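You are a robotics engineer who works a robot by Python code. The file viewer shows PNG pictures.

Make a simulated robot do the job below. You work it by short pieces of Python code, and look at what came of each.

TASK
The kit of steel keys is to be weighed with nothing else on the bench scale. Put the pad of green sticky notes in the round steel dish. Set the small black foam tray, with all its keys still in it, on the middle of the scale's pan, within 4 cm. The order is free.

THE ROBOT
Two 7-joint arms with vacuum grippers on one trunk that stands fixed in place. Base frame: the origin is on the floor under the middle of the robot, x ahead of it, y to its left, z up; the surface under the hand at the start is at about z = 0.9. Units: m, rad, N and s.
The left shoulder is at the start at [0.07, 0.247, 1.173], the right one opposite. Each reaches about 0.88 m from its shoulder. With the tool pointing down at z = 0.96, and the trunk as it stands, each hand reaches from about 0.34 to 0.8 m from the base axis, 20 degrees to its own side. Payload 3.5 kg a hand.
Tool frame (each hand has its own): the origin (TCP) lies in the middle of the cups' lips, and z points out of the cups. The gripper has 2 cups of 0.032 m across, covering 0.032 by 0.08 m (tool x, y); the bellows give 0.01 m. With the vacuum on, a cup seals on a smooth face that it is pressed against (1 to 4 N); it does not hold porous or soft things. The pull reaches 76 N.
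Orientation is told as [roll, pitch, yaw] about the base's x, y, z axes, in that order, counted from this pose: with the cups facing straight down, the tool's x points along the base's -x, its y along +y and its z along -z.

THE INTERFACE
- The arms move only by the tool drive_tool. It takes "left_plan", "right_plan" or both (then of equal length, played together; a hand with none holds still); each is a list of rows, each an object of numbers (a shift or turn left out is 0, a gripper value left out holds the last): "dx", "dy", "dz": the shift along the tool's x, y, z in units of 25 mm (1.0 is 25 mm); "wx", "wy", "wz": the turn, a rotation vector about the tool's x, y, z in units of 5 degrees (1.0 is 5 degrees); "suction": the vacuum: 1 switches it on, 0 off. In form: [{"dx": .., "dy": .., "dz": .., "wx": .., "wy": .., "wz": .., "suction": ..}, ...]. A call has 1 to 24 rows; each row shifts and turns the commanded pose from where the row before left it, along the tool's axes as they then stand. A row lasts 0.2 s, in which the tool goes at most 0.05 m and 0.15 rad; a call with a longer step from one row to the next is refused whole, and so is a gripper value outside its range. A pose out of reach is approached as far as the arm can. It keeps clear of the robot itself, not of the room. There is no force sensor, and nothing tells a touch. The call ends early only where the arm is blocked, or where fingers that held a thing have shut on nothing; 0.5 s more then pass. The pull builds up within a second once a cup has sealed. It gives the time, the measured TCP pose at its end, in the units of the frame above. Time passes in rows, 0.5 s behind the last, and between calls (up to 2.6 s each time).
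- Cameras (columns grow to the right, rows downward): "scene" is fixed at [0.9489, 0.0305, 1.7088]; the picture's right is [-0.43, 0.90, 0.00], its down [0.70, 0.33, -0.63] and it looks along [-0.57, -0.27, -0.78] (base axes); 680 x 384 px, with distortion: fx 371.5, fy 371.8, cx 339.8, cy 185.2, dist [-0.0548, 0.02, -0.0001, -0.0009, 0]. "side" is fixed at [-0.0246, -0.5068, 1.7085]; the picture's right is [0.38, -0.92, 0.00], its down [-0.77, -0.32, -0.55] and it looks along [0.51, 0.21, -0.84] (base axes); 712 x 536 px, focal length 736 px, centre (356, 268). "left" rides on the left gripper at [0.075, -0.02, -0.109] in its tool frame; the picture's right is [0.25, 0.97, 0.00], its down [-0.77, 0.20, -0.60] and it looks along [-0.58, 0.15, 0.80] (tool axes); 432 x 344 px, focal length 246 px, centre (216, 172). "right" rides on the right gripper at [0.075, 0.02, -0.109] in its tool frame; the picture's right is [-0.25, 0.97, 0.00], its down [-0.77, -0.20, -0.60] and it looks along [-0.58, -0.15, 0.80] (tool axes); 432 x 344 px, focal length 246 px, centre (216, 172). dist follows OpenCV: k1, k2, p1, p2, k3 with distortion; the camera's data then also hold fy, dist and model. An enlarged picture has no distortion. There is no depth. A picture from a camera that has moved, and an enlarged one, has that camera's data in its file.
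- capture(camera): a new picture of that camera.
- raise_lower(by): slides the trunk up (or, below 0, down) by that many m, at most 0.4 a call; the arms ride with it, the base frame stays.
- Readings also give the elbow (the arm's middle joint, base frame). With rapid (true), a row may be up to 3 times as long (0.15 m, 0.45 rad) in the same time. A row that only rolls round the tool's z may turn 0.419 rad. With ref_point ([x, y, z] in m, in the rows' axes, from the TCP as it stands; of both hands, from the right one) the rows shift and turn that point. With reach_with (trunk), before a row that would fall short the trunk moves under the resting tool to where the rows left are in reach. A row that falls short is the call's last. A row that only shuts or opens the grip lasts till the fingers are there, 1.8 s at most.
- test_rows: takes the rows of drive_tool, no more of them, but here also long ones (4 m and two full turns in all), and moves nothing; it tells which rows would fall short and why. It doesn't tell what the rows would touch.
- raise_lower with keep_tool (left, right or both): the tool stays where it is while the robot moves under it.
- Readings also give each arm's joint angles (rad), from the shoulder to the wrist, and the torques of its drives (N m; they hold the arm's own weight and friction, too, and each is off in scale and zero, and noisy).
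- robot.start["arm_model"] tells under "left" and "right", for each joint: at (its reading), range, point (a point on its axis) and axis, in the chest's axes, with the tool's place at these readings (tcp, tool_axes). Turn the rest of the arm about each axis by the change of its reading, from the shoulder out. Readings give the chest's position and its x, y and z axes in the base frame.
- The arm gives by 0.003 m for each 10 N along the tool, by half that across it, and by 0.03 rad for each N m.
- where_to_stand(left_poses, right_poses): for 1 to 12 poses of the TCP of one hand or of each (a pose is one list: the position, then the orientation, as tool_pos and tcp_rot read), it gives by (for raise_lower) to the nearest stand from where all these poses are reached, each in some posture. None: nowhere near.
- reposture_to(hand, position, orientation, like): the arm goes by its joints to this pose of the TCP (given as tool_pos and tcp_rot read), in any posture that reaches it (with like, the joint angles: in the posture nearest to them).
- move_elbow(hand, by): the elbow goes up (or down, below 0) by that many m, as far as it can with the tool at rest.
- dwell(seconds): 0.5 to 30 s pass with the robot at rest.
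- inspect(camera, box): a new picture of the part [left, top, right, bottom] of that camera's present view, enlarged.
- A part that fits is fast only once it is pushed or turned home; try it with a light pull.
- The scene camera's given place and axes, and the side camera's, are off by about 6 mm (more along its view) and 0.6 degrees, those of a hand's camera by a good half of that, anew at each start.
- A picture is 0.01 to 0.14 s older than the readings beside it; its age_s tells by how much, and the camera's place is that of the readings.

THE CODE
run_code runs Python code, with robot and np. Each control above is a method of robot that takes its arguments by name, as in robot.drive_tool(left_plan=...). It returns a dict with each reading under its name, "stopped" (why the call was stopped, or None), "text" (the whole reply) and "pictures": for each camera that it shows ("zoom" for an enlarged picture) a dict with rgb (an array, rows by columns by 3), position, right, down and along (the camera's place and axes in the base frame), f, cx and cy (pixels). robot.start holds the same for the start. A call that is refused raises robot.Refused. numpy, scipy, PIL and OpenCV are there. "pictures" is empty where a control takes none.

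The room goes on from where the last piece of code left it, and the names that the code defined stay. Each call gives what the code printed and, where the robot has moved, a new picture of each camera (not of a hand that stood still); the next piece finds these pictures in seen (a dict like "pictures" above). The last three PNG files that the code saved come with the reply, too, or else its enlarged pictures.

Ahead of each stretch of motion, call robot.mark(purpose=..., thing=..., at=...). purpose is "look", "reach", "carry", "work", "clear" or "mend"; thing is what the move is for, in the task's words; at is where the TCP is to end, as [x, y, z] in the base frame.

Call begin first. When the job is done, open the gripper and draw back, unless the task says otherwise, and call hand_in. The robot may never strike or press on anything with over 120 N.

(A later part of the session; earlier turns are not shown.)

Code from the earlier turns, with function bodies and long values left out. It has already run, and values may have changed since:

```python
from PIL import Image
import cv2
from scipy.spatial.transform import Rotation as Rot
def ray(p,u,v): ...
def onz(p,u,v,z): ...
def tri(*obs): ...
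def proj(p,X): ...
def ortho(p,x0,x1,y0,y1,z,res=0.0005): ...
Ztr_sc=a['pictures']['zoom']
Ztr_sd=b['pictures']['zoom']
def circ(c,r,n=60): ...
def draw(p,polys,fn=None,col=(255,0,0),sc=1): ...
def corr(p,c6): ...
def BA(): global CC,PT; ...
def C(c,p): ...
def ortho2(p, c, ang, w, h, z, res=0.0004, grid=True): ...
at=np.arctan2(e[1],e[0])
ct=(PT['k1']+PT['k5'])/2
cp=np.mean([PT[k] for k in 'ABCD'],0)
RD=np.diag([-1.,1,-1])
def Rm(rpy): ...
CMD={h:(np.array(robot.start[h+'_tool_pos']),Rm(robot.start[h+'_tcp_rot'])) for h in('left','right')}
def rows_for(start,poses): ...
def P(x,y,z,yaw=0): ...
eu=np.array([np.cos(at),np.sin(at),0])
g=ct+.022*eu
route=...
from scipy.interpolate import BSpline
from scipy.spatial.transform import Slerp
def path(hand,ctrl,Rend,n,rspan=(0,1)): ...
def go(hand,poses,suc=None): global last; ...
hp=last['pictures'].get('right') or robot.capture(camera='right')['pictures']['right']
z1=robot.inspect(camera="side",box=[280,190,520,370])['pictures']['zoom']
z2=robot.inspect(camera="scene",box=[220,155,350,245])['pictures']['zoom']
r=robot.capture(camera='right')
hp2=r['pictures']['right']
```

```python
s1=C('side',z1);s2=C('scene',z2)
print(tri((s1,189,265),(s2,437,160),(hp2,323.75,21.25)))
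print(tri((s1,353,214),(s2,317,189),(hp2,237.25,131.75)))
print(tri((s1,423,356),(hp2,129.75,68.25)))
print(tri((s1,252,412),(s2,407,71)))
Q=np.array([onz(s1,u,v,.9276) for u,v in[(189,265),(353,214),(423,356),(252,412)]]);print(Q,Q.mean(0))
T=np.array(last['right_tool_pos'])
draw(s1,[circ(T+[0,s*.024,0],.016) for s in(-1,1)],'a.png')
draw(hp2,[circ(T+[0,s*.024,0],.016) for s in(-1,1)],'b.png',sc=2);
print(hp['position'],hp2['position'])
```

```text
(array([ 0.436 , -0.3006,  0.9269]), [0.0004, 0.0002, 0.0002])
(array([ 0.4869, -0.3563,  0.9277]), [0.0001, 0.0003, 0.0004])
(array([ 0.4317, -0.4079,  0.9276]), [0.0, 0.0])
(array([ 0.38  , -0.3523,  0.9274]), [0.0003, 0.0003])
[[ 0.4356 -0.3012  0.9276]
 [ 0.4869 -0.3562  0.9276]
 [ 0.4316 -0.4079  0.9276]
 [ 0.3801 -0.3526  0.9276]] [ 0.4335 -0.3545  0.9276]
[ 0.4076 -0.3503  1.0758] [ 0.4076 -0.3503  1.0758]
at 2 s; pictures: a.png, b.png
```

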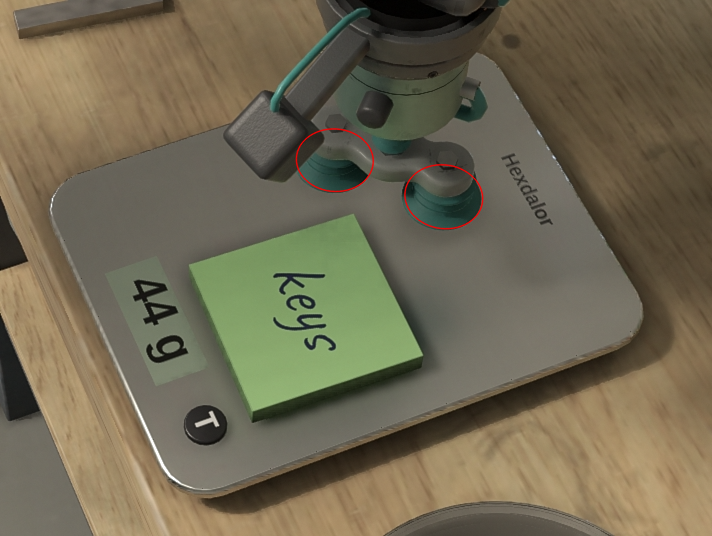

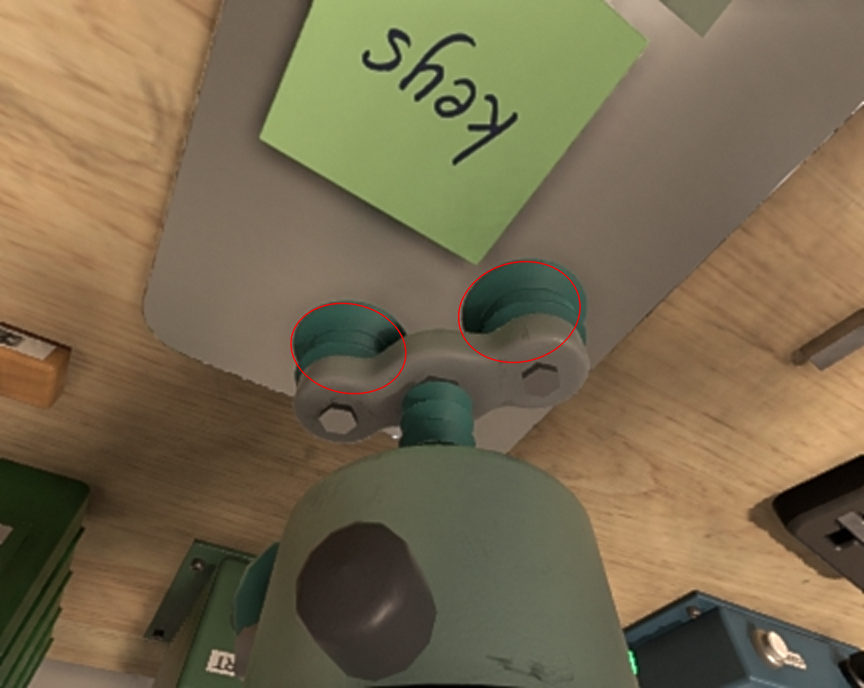

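```python
cp2=Q.mean(0)
robot.mark(purpose="reach",thing="pad of green sticky notes",at=[float(cp2[0]),float(cp2[1]),.923])
ps=path('right',[[cp2[0]+.0005,cp2[1]+.0005,.960],[cp2[0]+.0005,cp2[1]+.0005,.942],[cp2[0]+.0005,cp2[1]+.0005,.9225]],Rm([0,0,0]),8)
ps+=[ps[-1]]*2
go('right',ps,{6:1})
z1=robot.inspect(camera="side",box=[280,190,520,370])['pictures']['zoom']
z2=robot.inspect(camera="scene",box=[220,155,350,245])['pictures']['zoom']
```

```text
clock: 4.2
left_tool_pos: [0.4565, -0.0442, 1.1898]
left_tcp_rot: [-0.001, -0.001, 0.002]
left_joint angles: [2.646, -0.119, 0.956, 1.539, 0.782, -1.086, 0.199]
left_joint torques: [12.97, 7.89, 2.6, -6.27, 0.13, -0.09, -0.07]
left_elbow: [0.251, 0.1807, 1.4716]
right_tool_pos: [0.4349, -0.3556, 0.9273]
right_tcp_rot: [-0.001, -0.004, 0.001]
right_joint angles: [2.318, -0.159, -0.586, 2.138, -0.541, -0.269, -0.168]
right_joint torques: [-14.96, 5.34, 9.74, 7.98, 0.0, 0.05, 0.09]
right_elbow: [0.3472, -0.204, 1.3962]
right joints allow a turn about the tool's z of: [3.316, -2.793]
trunk travel left (down, up): [-0.669, 0.171]
chest position: [-0.0007, 0.0012, 1.1711]
chest axes: [[1.0, 0.0, 0.0008], [0.0, 1.0, -0.0008], [-0.0008, 0.0008, 1.0]]
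stopped None err [ 0.0009 -0.0016  0.0048]
at 4 s; pictures: scene, right, side, 027_zoom.png, 028_zoom.png
```

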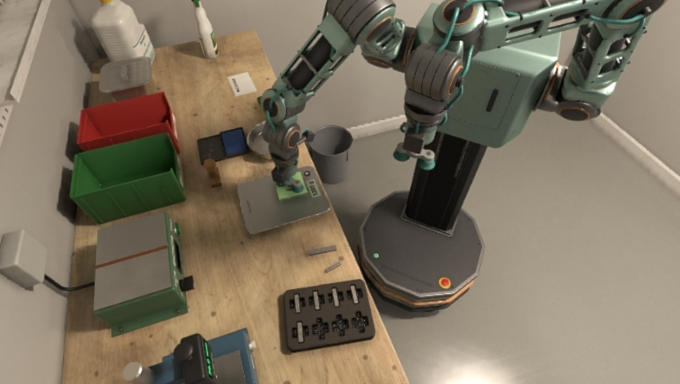

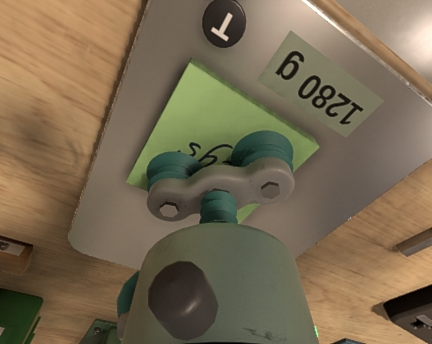

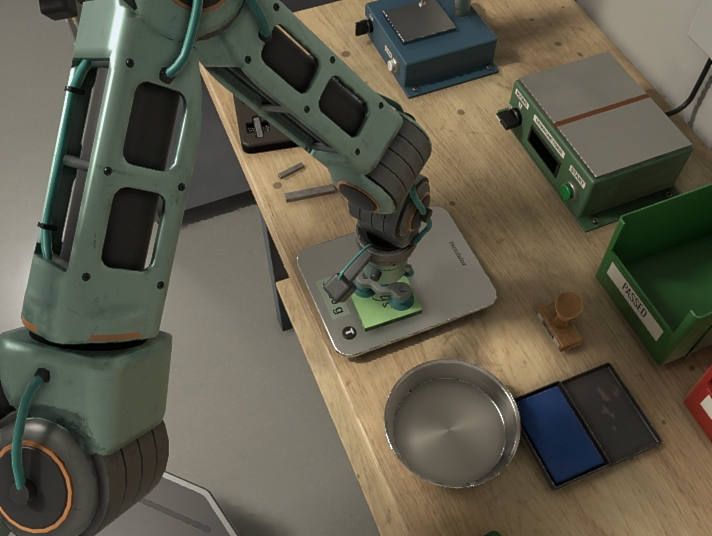

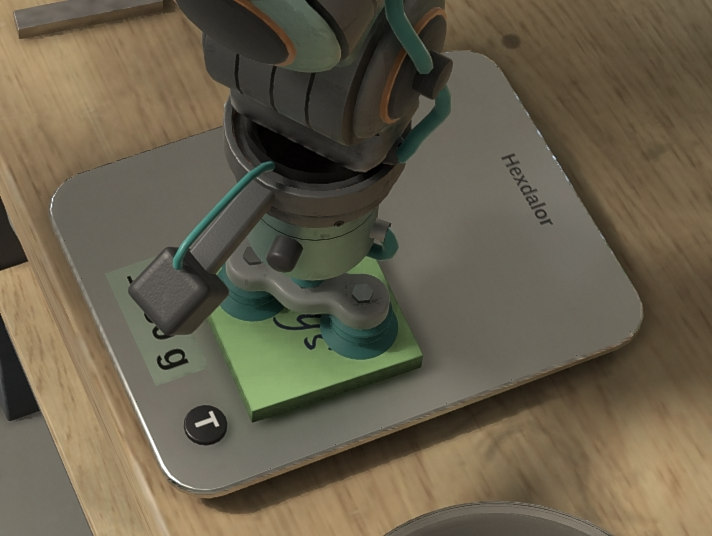

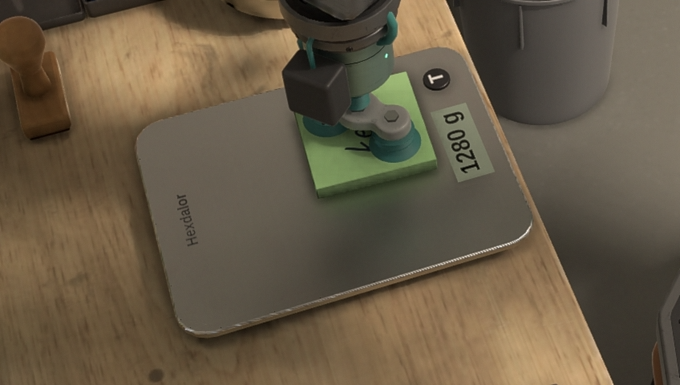

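```python
D=PT['dish']
robot.mark(purpose="carry",thing="pad of green sticky notes",at=[float(D[0]),float(D[1]),.921])
p=CMD['right'][0]
go('right',path('right',[[p[0],p[1],.965],[p[0]-.012,p[1]-.012,.978]],Rm([0,0,0]),5))
z1=robot.inspect(camera="side",box=[280,190,560,500])['pictures']['zoom']
z2=robot.inspect(camera="scene",box=[220,115,350,245])['pictures']['zoom']
```

```text
clock: 5.7
left_tool_pos: [0.4559, -0.0459, 1.1904]
left_tcp_rot: [-0.001, -0.001, 0.002]
left_joint angles: [2.646, -0.119, 0.956, 1.538, 0.782, -1.087, 0.197]
left_joint torques: [12.74, 8.35, 3.4, -5.69, 0.14, 0.03, -0.05]
left_elbow: [0.251, 0.1807, 1.4716]
right_tool_pos: [0.4224, -0.3658, 0.979]
right_tcp_rot: [-0.001, -0.002, 0.001]
right_joint angles: [2.456, -0.173, -0.646, 2.185, -0.553, -0.384, -0.218]
right_joint torques: [-10.75, 5.17, 7.59, 9.05, 0.17, -0.07, 0.05]
right_elbow: [0.314, -0.2056, 1.4305]
right joints allow a turn about the tool's z of: [3.316, -2.793]
trunk travel left (down, up): [-0.669, 0.171]
chest position: [-0.0003, 0.0012, 1.1706]
chest axes: [[1.0, 0.0, 0.0], [0.0, 1.0, -0.0002], [0.0, 0.0002, 1.0]]
stopped None err [0.0004 0.0002 0.001 ]
at 6 s; pictures: scene, right, side, 031_zoom.png, 032_zoom.png
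```

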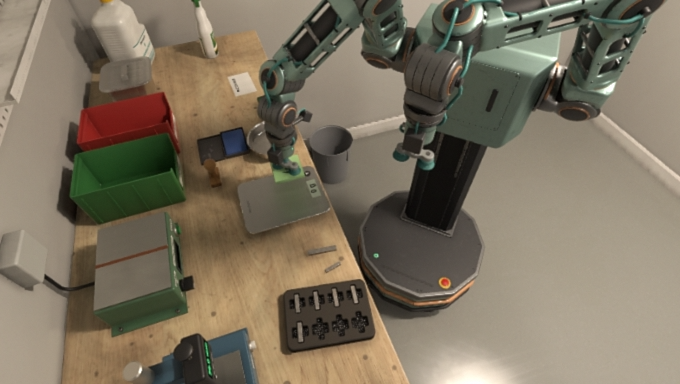

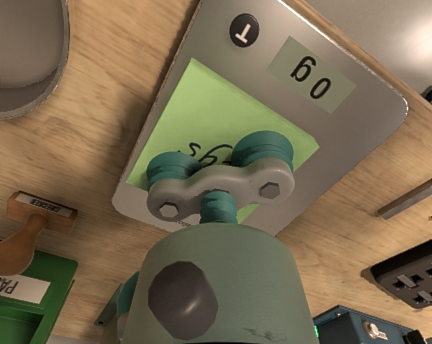

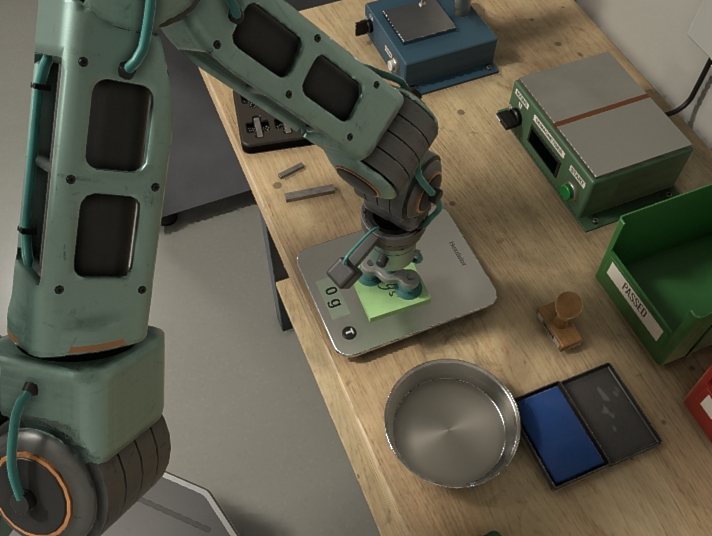

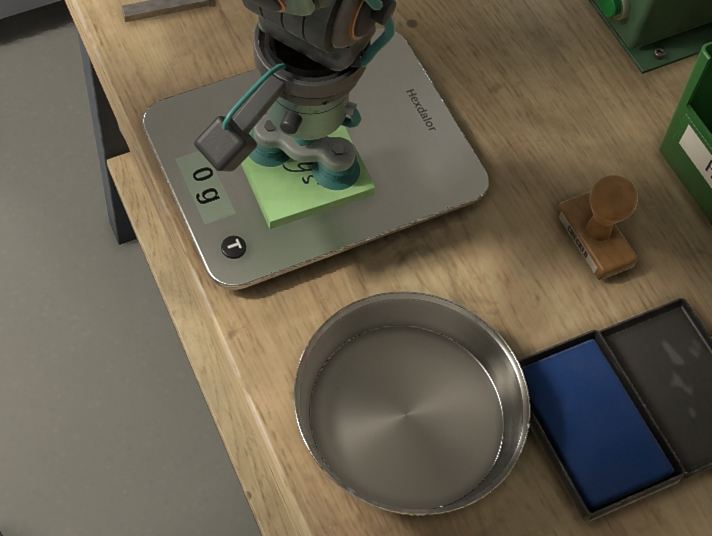

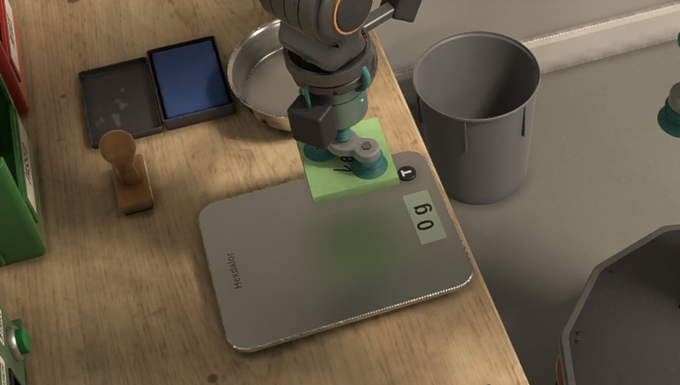

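```python
tx,ty=D[0]+.001,D[1]-.001
go('right',path('right',[[(tx+.422)/2,(ty-.366)/2,.988],[tx,ty,.982],[tx,ty,.956]],Rm([0,0,0]),9))
z1=robot.inspect(camera="side",box=[360,345,560,495])['pictures']['zoom']
z2=robot.inspect(camera="scene",box=[215,105,325,170])['pictures']['zoom']
for c_,p_,fn in[('side',z1,'a.png'),('scene',z2,'b.png'),('right',last['pictures'].get('right') or robot.capture(camera='right')['pictures']['right'],'c.png')]:
    draw(C(c_,p_),[circ([D[0],D[1],.94],.0745),circ(D,.063)],fn,sc=2 if c_=='right' else 1)
```

```text
clock: 8.0
left_tool_pos: [0.4559, -0.0459, 1.1904]
left_tcp_rot: [-0.001, -0.001, 0.002]
left_joint angles: [2.646, -0.119, 0.956, 1.538, 0.782, -1.086, 0.199]
left_joint torques: [12.74, 7.48, 3.01, -5.83, 0.11, -0.06, -0.08]
left_elbow: [0.251, 0.1807, 1.4716]
right_tool_pos: [0.3071, -0.4875, 0.9569]
right_tcp_rot: [-0.003, -0.002, 0.001]
right_joint angles: [2.431, 0.133, -0.981, 2.3, -0.527, -0.264, -0.737]
right_joint torques: [-4.56, 8.25, 7.1, 6.69, 0.14, 0.06, 0.12]
right_elbow: [0.3119, -0.3166, 1.4288]
right joints allow a turn about the tool's z of: [3.665, -2.269]
trunk travel left (down, up): [-0.669, 0.171]
chest position: [-0.0003, 0.0013, 1.171]
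chest axes: [[1.0, 0.0, 0.0], [0.0, 1.0, -0.0002], [0.0, 0.0002, 1.0]]
stopped None err [0.0019 0.0002 0.0009]
at 8 s; pictures: scene, right, side, a.png, b.png, c.png
```

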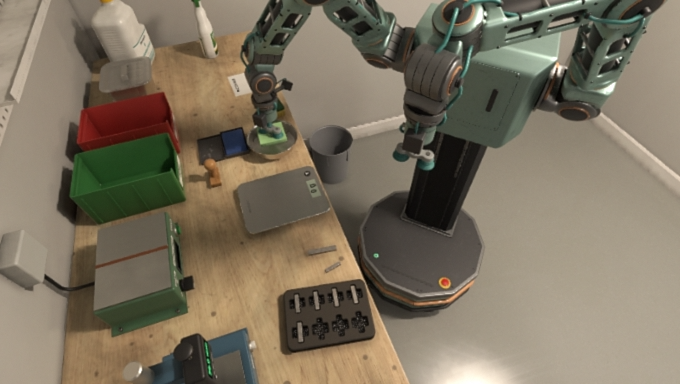

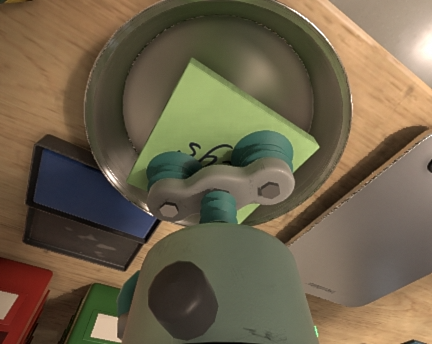

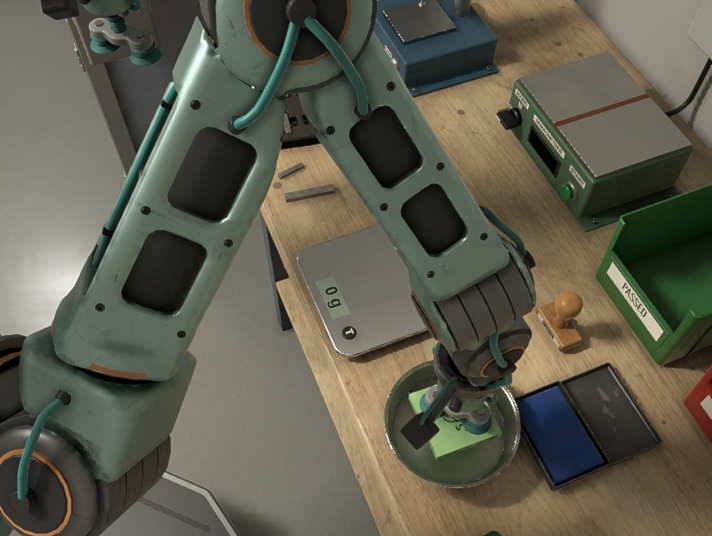

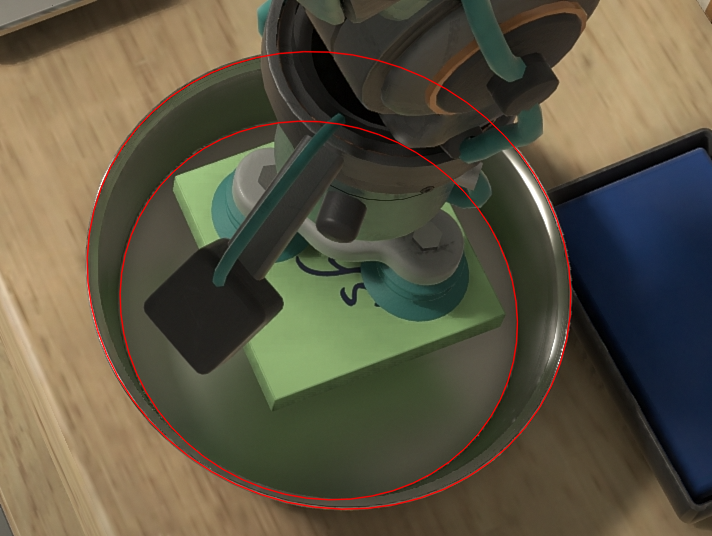

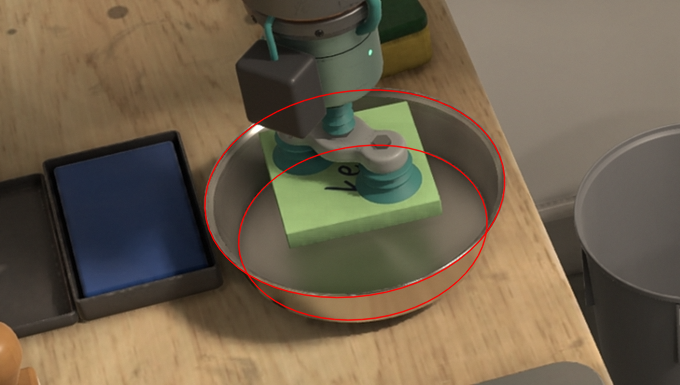

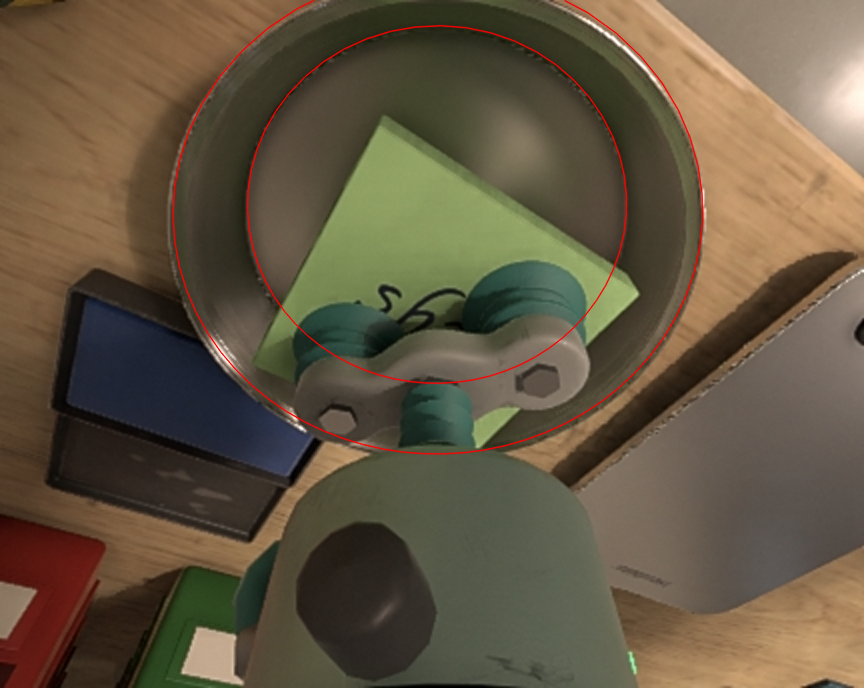

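```python
go('right',path('right',[[tx-.001,ty,.9203]],Rm([0,0,0]),5))
z1=robot.inspect(camera="side",box=[360,345,560,495])['pictures']['zoom']
z2=robot.inspect(camera="scene",box=[215,105,325,170])['pictures']['zoom']
z3=robot.inspect(camera="scene",box=[270,265,390,365])['pictures']['zoom']
```

```text
clock: 9.3
left_tool_pos: [0.4564, -0.0455, 1.1901]
left_tcp_rot: [-0.001, -0.001, 0.002]
left_joint angles: [2.646, -0.119, 0.956, 1.539, 0.782, -1.086, 0.199]
left_joint torques: [12.17, 7.86, 2.98, -5.43, 0.1, 0.05, -0.05]
left_elbow: [0.251, 0.1807, 1.4716]
right_tool_pos: [0.3053, -0.4873, 0.923]
right_tcp_rot: [-0.003, -0.004, 0.001]
right_joint angles: [2.353, 0.192, -0.929, 2.286, -0.52, -0.171, -0.733]
right_joint torques: [-5.3, 7.9, 8.35, 6.31, 0.1, -0.15, 0.0]
right_elbow: [0.3293, -0.3382, 1.4004]
right joints allow a turn about the tool's z of: [3.665, -2.269]
trunk travel left (down, up): [-0.669, 0.171]
chest position: [-0.0012, 0.0011, 1.1731]
chest axes: [[1.0, 0.0, 0.0003], [0.0, 1.0, -0.0008], [-0.0003, 0.0008, 1.0]]
stopped None err [0.0011 0.0004 0.0027]
at 9 s; pictures: scene, right, side, 040_zoom.png, 041_zoom.png, 042_zoom.png
```

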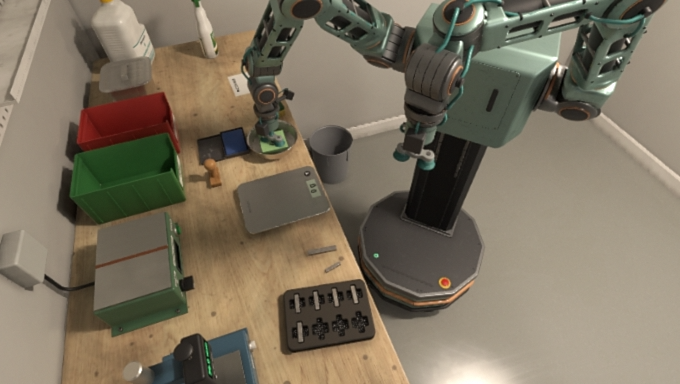

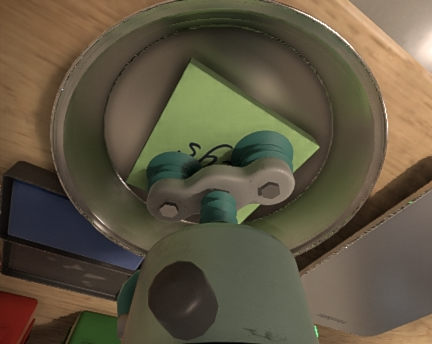

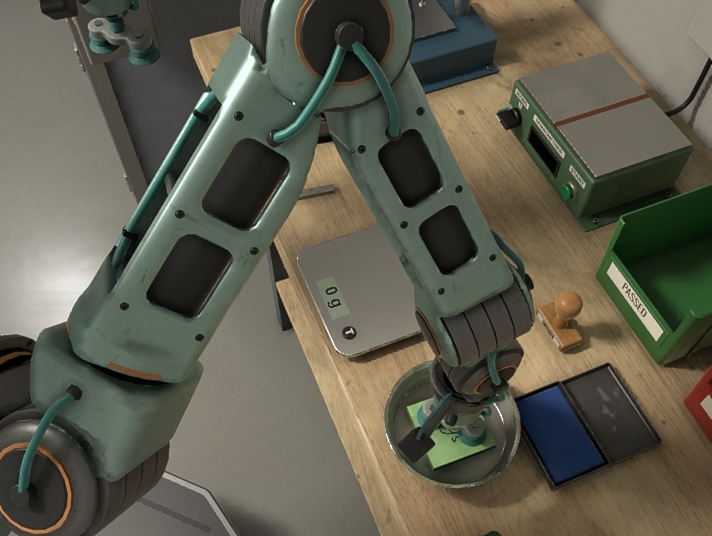

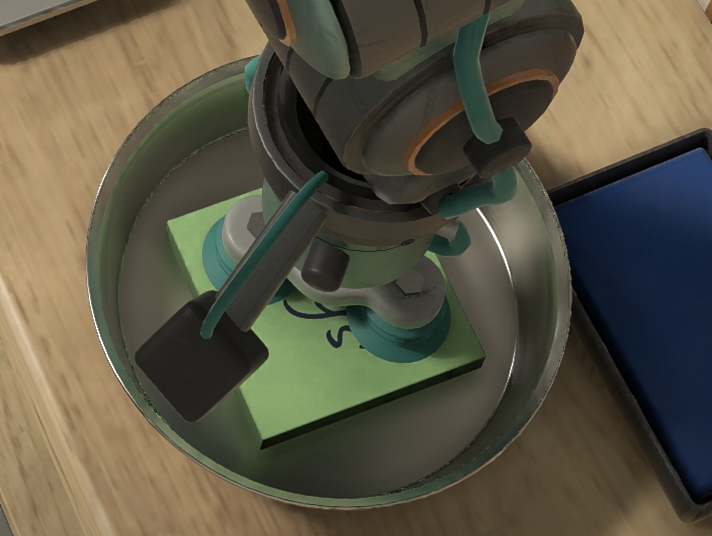

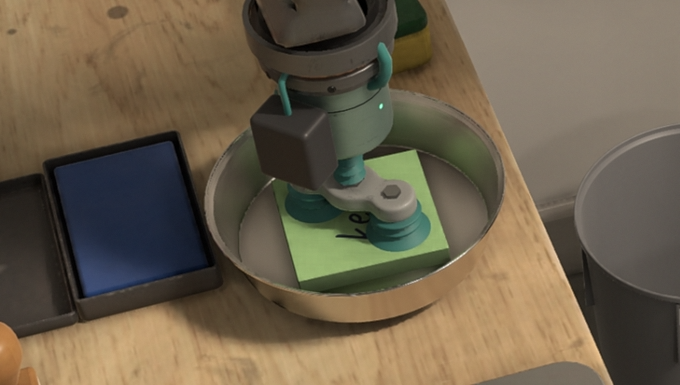

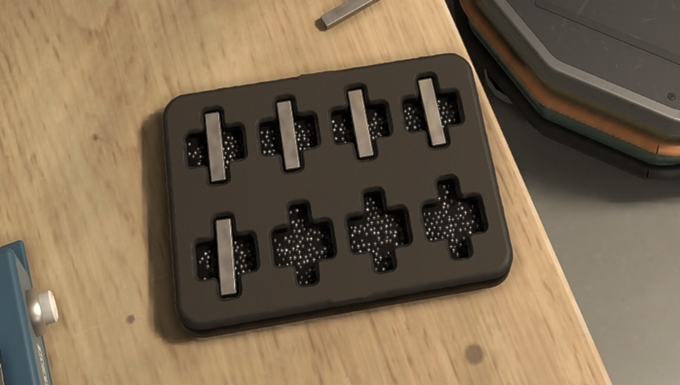

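```python
g=ct+.0225*eu;yawT=at+np.pi/2
p=CMD['right'][0]
ps=path('right',[[p[0],p[1],.965],[p[0]+.015,p[1]+.012,1.005],[g[0]-.02,g[1]-.018,1.005],[g[0],g[1],.985],[g[0],g[1],.962]],Rm([0,0,yawT]),21,(.12,.9))
rows=rows_for(CMD['right'],ps);print(max(np.linalg.norm([r['dx'],r['dy'],r['dz']]) for r in rows))
t=robot.test_rows(right_plan=rows)['text'];print(t)
if t.startswith('every row'):
    robot.mark(purpose="clear",thing="pad of green sticky notes",at=[float(v) for v in p])
    go('right',[CMD['right']],{0:0})
    robot.mark(purpose="reach",thing="small black foam tray",at=[float(g[0]),float(g[1]),.922])
    go('right',ps)
    hp=robot.capture(camera='right')['pictures']['right']
    zh=robot.inspect(camera="right",box=[100,10,370,200])['pictures']['zoom']
    z3=robot.inspect(camera="scene",box=[270,265,390,365])['pictures']['zoom']
    z1=robot.inspect(camera="side",box=[220,40,380,175])['pictures']['zoom']
```

```text
1.8641308655542181
every row is in reach
clock: 10.2
left_tool_pos: [0.4573, -0.0455, 1.1908]
left_tcp_rot: [-0.001, -0.001, 0.002]
left_joint angles: [2.646, -0.119, 0.956, 1.538, 0.782, -1.086, 0.199]
left_joint torques: [12.75, 7.59, 3.35, -5.9, 0.11, 0.03, -0.08]
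left_elbow: [0.251, 0.1807, 1.4716]
right_tool_pos: [0.3059, -0.4885, 0.9219]
right_tcp_rot: [-0.001, -0.004, 0.001]
right_joint angles: [2.349, 0.192, -0.927, 2.288, -0.52, -0.168, -0.733]
right_joint torques: [14.02, -4.53, -1.67, -1.2, 0.12, -0.07, 0.06]
right_elbow: [0.3291, -0.3394, 1.4011]
right joints allow a turn about the tool's z of: [3.665, -2.269]
trunk travel left (down, up): [-0.669, 0.171]
chest position: [-0.0001, 0.0012, 1.1721]
chest axes: [[1.0, 0.0, 0.0], [0.0, 1.0, -0.0001], [0.0, 0.0001, 1.0]]
stopped None err [ 0.0017 -0.0008  0.0016]
clock: 14.7
left_tool_pos: [0.4575, -0.0457, 1.1906]
left_tcp_rot: [-0.001, -0.001, 0.002]
left_joint angles: [2.644, -0.119, 0.956, 1.539, 0.782, -1.084, 0.199]
left_joint torques: [12.31, 7.71, 3.09, -5.85, 0.16, -0.05, -0.07]
left_elbow: [0.2525, 0.1749, 1.4733]
right_tool_pos: [0.7118, -0.1322, 0.9626]
right_tcp_rot: [0.002, -0.003, 0.6]
right_joint angles: [1.943, -0.197, -0.155, 0.829, -0.464, -1.066, -0.059]
right_joint torques: [28.42, 0.92, 0.19, -6.47, 0.03, 0.18, 0.01]
right_elbow: [0.4097, -0.1842, 1.2706]
right joints allow a turn about the tool's z of: [4.363, -3.491]
trunk travel left (down, up): [-0.669, 0.171]
chest position: [0.0003, -0.0002, 1.1738]
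chest axes: [[1.0, 0.0, -0.0002], [0.0, 1.0, 0.0], [0.0002, 0.0, 1.0]]
stopped None err [0.0009 0.     0.0006]
at 15 s; pictures: scene, right, side, 048_zoom.png, 049_zoom.png, 050_zoom.png
```

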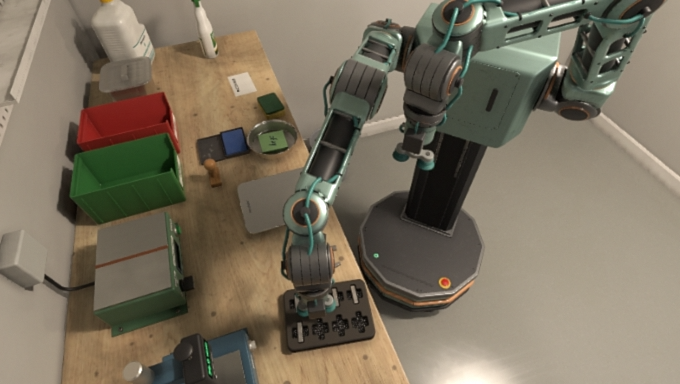

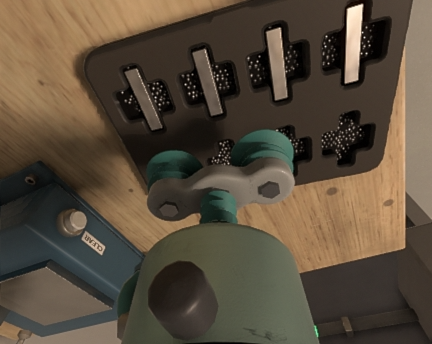

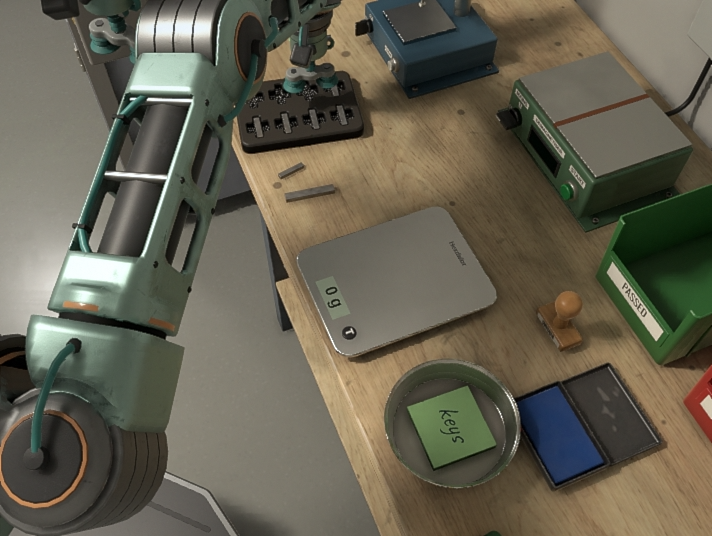

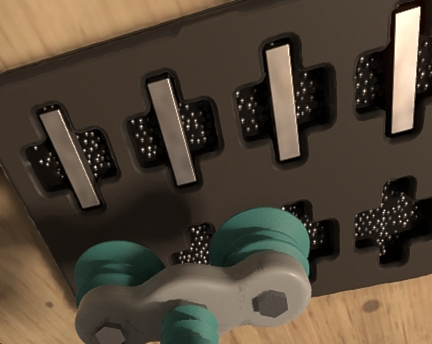

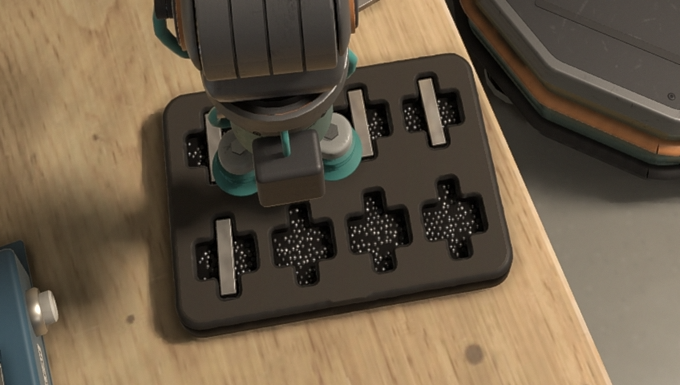

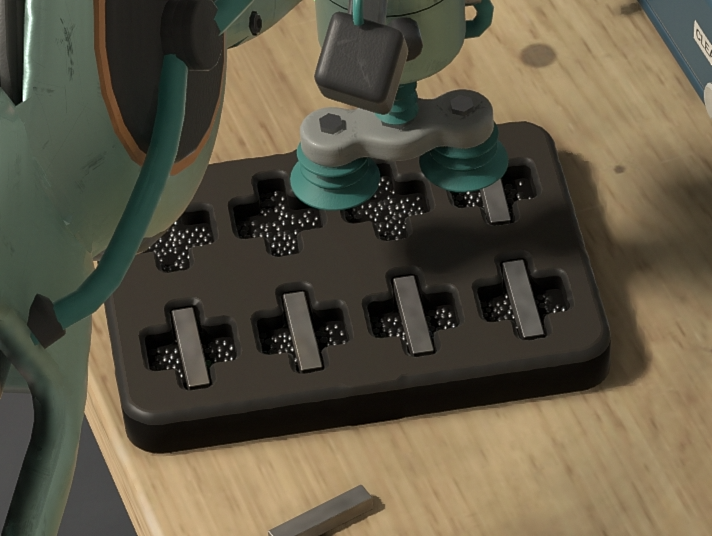

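```python
T=np.array(last['right_tool_pos']);RT=Rm(last['right_tcp_rot'])
cups=[T+s*.024*RT[:,1] for s in(-1,1)]
draw(C('side',z1),[circ(c_,.016) for c_ in cups],'a.png');draw(C('scene',z3),[circ(c_,.016) for c_ in cups],'b.png')
print(proj(C('side',z1),np.array(cups)),proj(C('scene',z3),np.array(cups)))
ev=np.array([-eu[1],eu[0],0])
zh=robot.inspect(camera="right",box=[110,20,320,187])['pictures']['zoom']
ims=[]
for p_ in (zh,C('side',Ztr_sd),C('scene',Ztr_sc)):
    im=ortho2(p_,ct+.021*eu,at,.13,.07,.922,.00015)
    for c_ in cups:
        d_=c_-(ct+.021*eu)
        cv2.circle(im,(int((d_@eu+.065)/.00015),int((.035-d_@ev)/.00015)),int(.016/.00015),(0,255,0),1,cv2.LINE_AA)
    ims.append(im)
Image.fromarray(np.vstack(ims)).save('c.png')
```

```text
[[463.1039 156.4624]
 [334.378  174.4516]] [[242.6059 167.7082]
 [331.6911 152.8956]]
at 15 s; pictures: a.png, b.png, c.png
```

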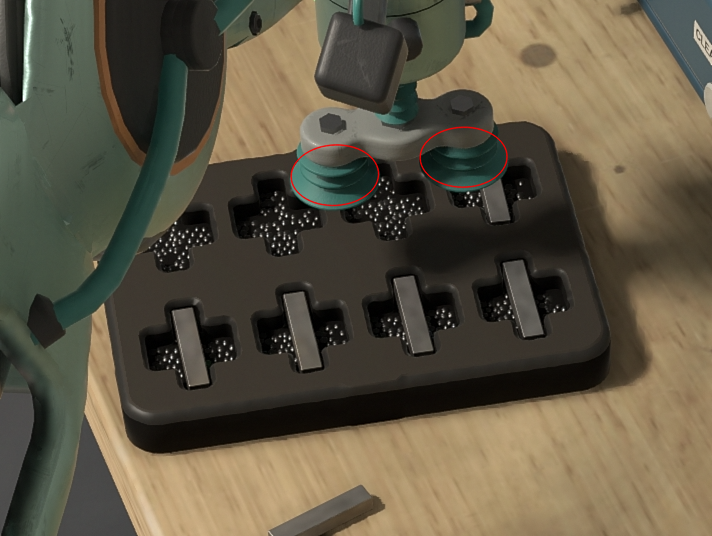

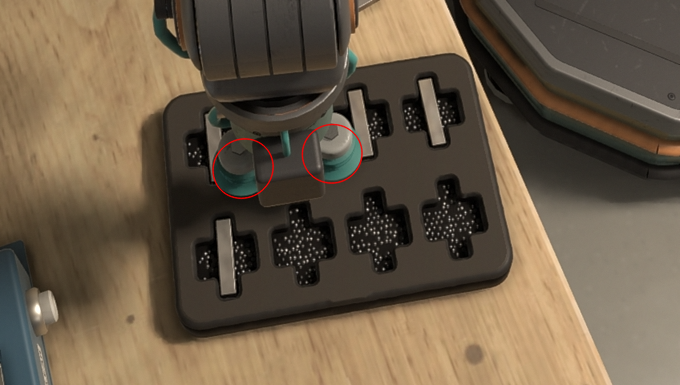

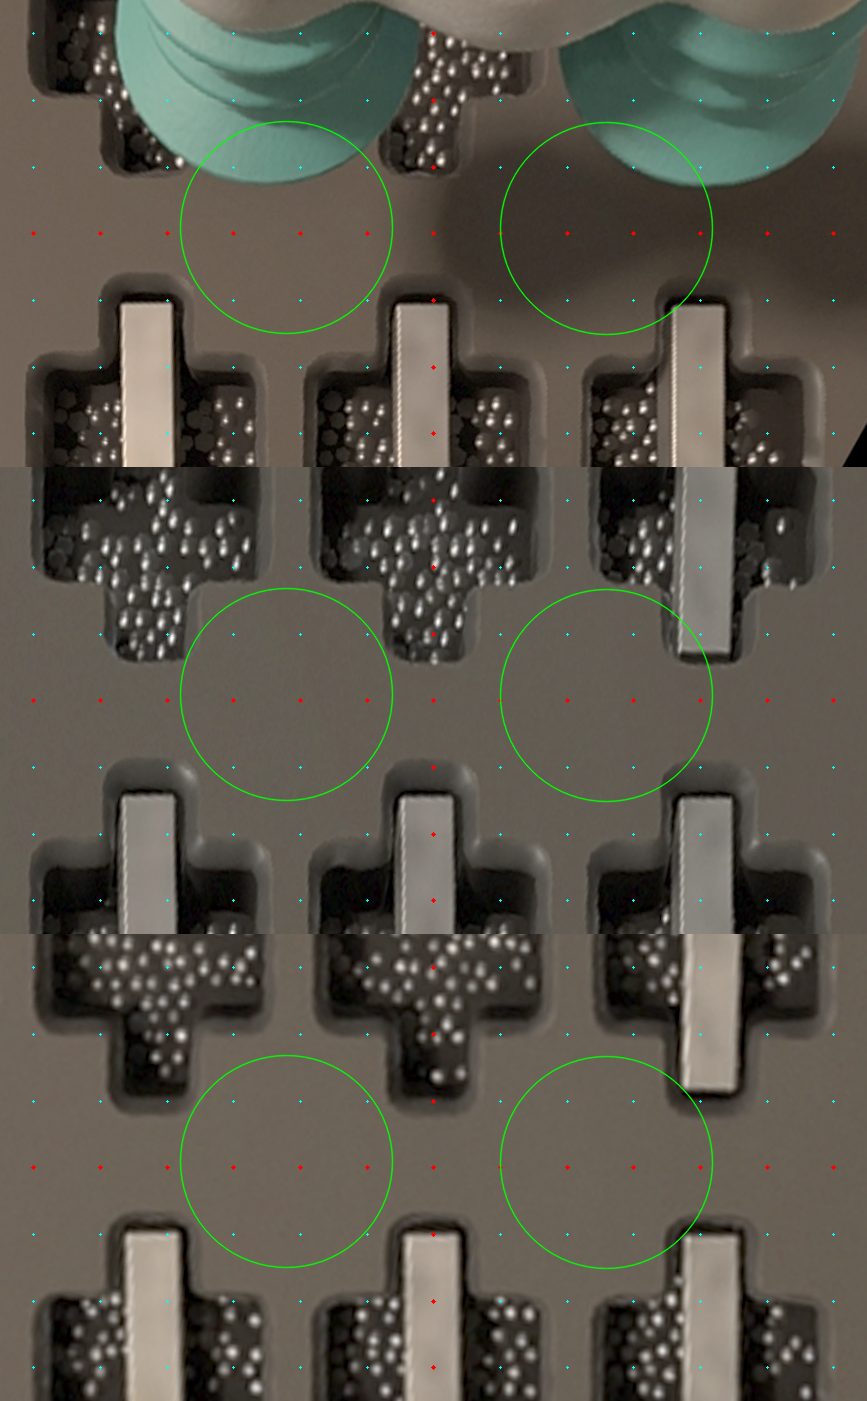

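```python
g2=CMD['right'][0]-.0015*eu+.0006*ev
robot.mark(purpose="reach",thing="small black foam tray",at=[float(g2[0]),float(g2[1]),.92])
ps=path('right',[[g2[0],g2[1],.945],[g2[0],g2[1],.9172]],Rm([0,0,yawT]),6)
ps+=[ps[-1]]*3
go('right',ps,{5:1})
zh=robot.inspect(camera="right",box=[110,60,330,235])['pictures']['zoom']
z3=robot.inspect(camera="scene",box=[270,265,390,365])['pictures']['zoom']
z1=robot.inspect(camera="side",box=[220,40,380,175])['pictures']['zoom']
```

```text
clock: 16.6
left_tool_pos: [0.4574, -0.0455, 1.1906]
left_tcp_rot: [-0.001, -0.001, 0.002]
left_joint angles: [2.644, -0.119, 0.956, 1.539, 0.782, -1.084, 0.199]
left_joint torques: [12.54, 7.97, 3.29, -5.44, 0.03, -0.04, -0.05]
left_elbow: [0.2525, 0.1749, 1.4733]
right_tool_pos: [0.7107, -0.1308, 0.9171]
right_tcp_rot: [0.0, -0.001, 0.603]
right_joint angles: [1.864, -0.208, -0.175, 0.81, -0.44, -1.011, -0.073]
right_joint torques: [-15.32, -0.32, 2.08, 14.01, 0.01, -0.64, 0.08]
right_elbow: [0.4131, -0.1775, 1.2456]
right joints allow a turn about the tool's z of: [4.363, -3.491]
trunk travel left (down, up): [-0.669, 0.171]
chest position: [0.0002, 0.0, 1.1738]
chest axes: [[1.0, 0.0, 0.0], [0.0, 1.0, -0.0001], [0.0, 0.0001, 1.0]]
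stopped None err [ 0.0002 -0.0002 -0.0001]
at 17 s; pictures: scene, right, side, 054_zoom.png, 055_zoom.png, 056_zoom.png
```

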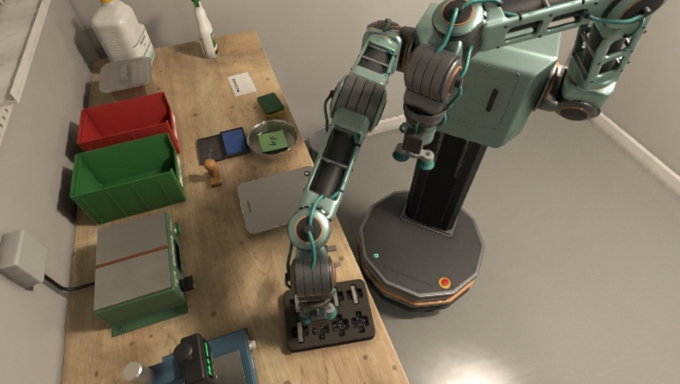

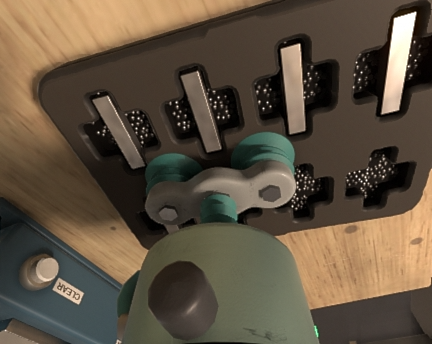

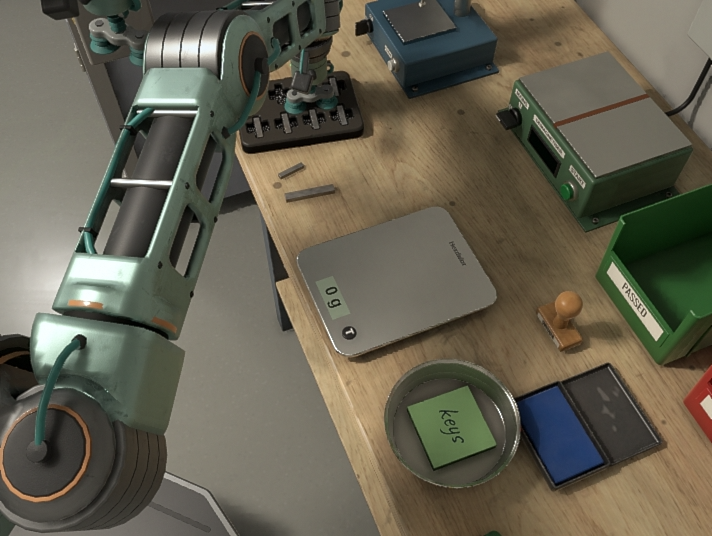

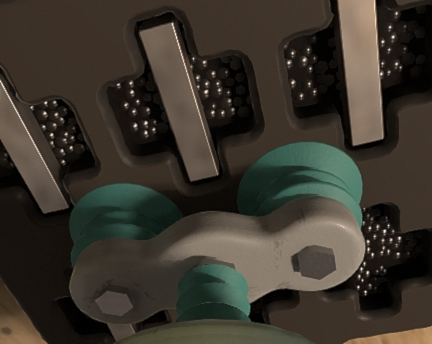

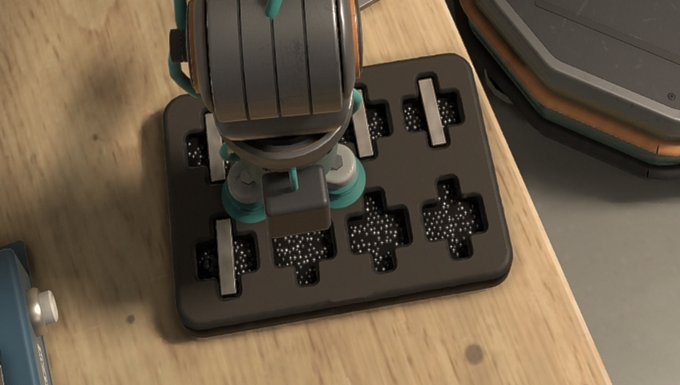

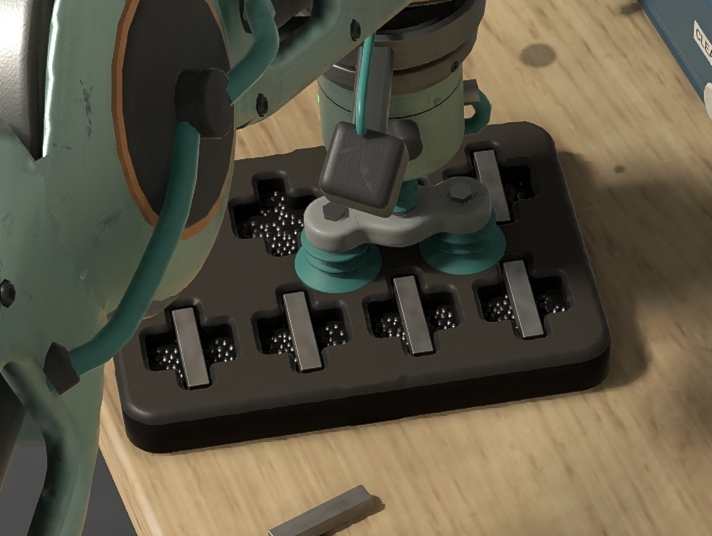

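```python
aS=np.radians(-45.1);su=np.array([np.cos(aS),np.sin(aS),0]);sv=np.array([-su[1],su[0],0])
goal=cp+.001*su-.0005*sv
tg=goal+.0215*su;print(tg)
robot.mark(purpose="carry",thing="small black foam tray",at=[float(tg[0]),float(tg[1]),.938])
go('right',path('right',[[g2[0],g2[1],.945]],Rm([0,0,yawT]),6))
z3=robot.inspect(camera="scene",box=[270,265,390,365])['pictures']['zoom']
z1=robot.inspect(camera="side",box=[220,40,380,175])['pictures']['zoom']
z2=robot.inspect(camera="side",box=[280,190,520,370])['pictures']['zoom']
```

```text
[ 0.4992 -0.3861  0.9276]
clock: 18.1
left_tool_pos: [0.4574, -0.0455, 1.1907]
left_tcp_rot: [-0.001, -0.001, 0.002]
left_joint angles: [2.644, -0.119, 0.956, 1.539, 0.782, -1.084, 0.199]
left_joint torques: [12.53, 7.68, 2.94, -5.72, 0.14, 0.05, -0.04]
left_elbow: [0.2525, 0.1749, 1.4733]
right_tool_pos: [0.7115, -0.1317, 0.9448]
right_tcp_rot: [-0.002, -0.003, 0.597]
right_joint angles: [1.913, -0.202, -0.161, 0.82, -0.449, -1.045, -0.066]
right_joint torques: [-13.98, 0.45, 1.41, 13.1, 0.02, -0.66, -0.01]
right_elbow: [0.409, -0.1804, 1.2623]
right joints allow a turn about the tool's z of: [4.363, -3.491]
trunk travel left (down, up): [-0.669, 0.171]
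chest position: [0.0002, 0.0, 1.1738]
chest axes: [[1.0, 0.0, -0.0001], [0.0, 1.0, -0.0001], [0.0001, 0.0001, 1.0]]
stopped None err [ 0.001  -0.0011 -0.0002]
at 18 s; pictures: scene, right, side, 059_zoom.png, 060_zoom.png, 061_zoom.png
```

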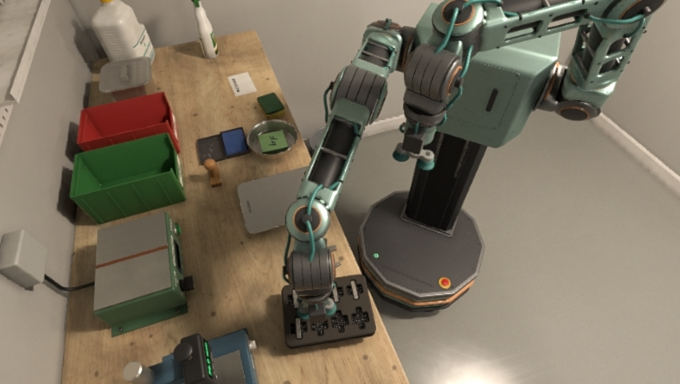

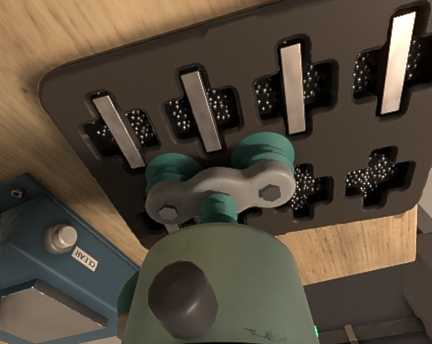

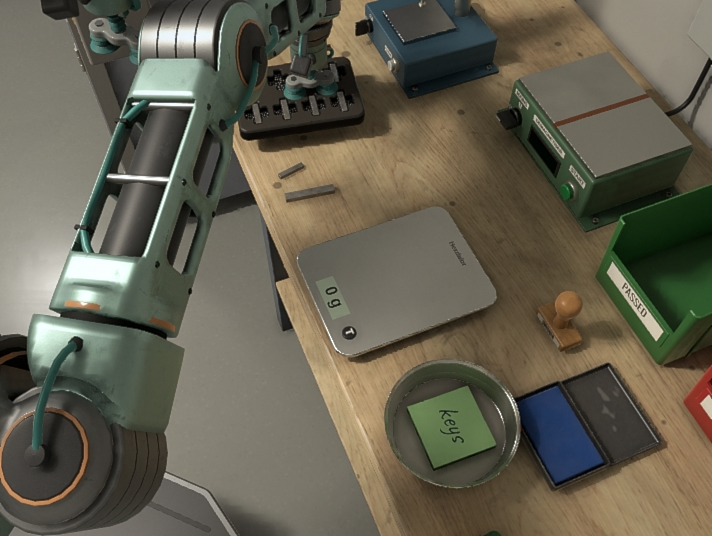

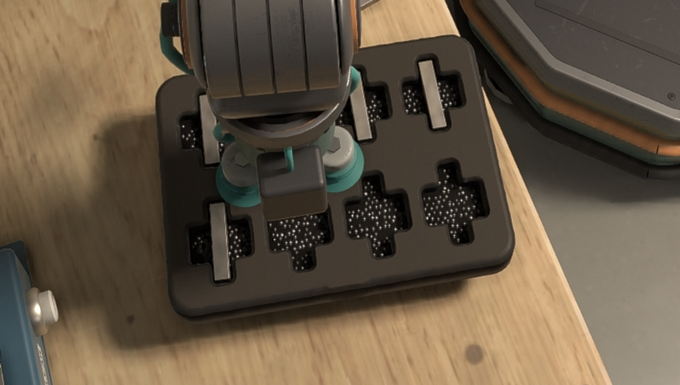

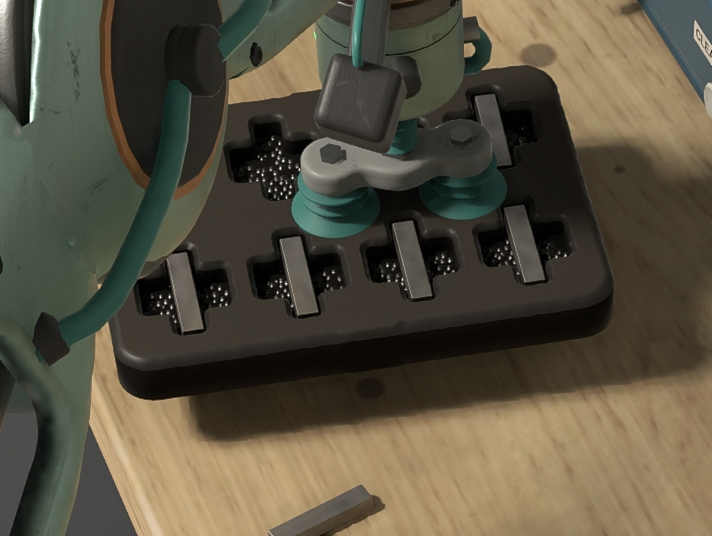

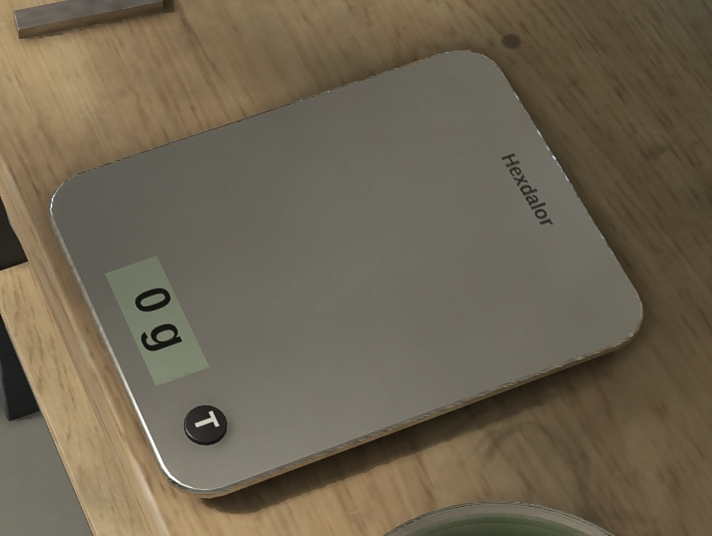

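```python
RS=Rm([0,0,aS+np.pi/2])
ps=path('right',[[g2[0]-.012,g2[1]-.015,.975],[tg[0]+.03,tg[1]+.036,.978],[tg[0],tg[1],.97],[tg[0],tg[1],.949]],RS,16,(.05,.9))
go('right',ps)
z1=robot.inspect(camera="side",box=[280,190,520,370])['pictures']['zoom']
z2=robot.inspect(camera="scene",box=[220,155,350,245])['pictures']['zoom']
T=np.array(last['right_tool_pos']);tc=T-.0215*su
def rect(c,z,a=.0905,b=.0645): return np.array([[c[0],c[1],z]+i*a*su+j*b*sv for i,j in[(1,1),(1,-1),(-1,-1),(-1,1),(1,1)]])
draw(C('side',z1),[rect(tc,T[2]+.002),rect(tc,.918)],'a.png');draw(C('scene',z2),[rect(tc,T[2]+.002),rect(tc,.918)],'b.png');
```

```text
clock: 21.7
left_tool_pos: [0.4575, -0.0456, 1.1907]
left_tcp_rot: [-0.001, -0.001, 0.002]
left_joint angles: [2.646, -0.119, 0.956, 1.539, 0.782, -1.084, 0.199]
left_joint torques: [12.77, 7.37, 3.05, -5.71, 0.12, 0.02, -0.03]
left_elbow: [0.2525, 0.1749, 1.4733]
right_tool_pos: [0.498, -0.3881, 0.9508]
right_tcp_rot: [-0.001, -0.001, 0.78]
right_joint angles: [2.248, -0.134, -0.689, 1.878, -0.667, -0.438, -0.85]
right_joint torques: [-6.16, 4.47, 5.66, 7.84, 0.76, -0.51, 0.02]
right_elbow: [0.362, -0.2179, 1.3805]
right joints allow a turn about the tool's z of: [4.189, -2.269]
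trunk travel left (down, up): [-0.669, 0.171]
chest position: [0.0003, -0.0001, 1.1735]
chest axes: [[1.0, 0.0, -0.0001], [0.0, 1.0, 0.0], [0.0001, 0.0, 1.0]]
stopped None err [-0.0012 -0.002   0.0018]
at 22 s; pictures: scene, right, side, a.png, b.png
```

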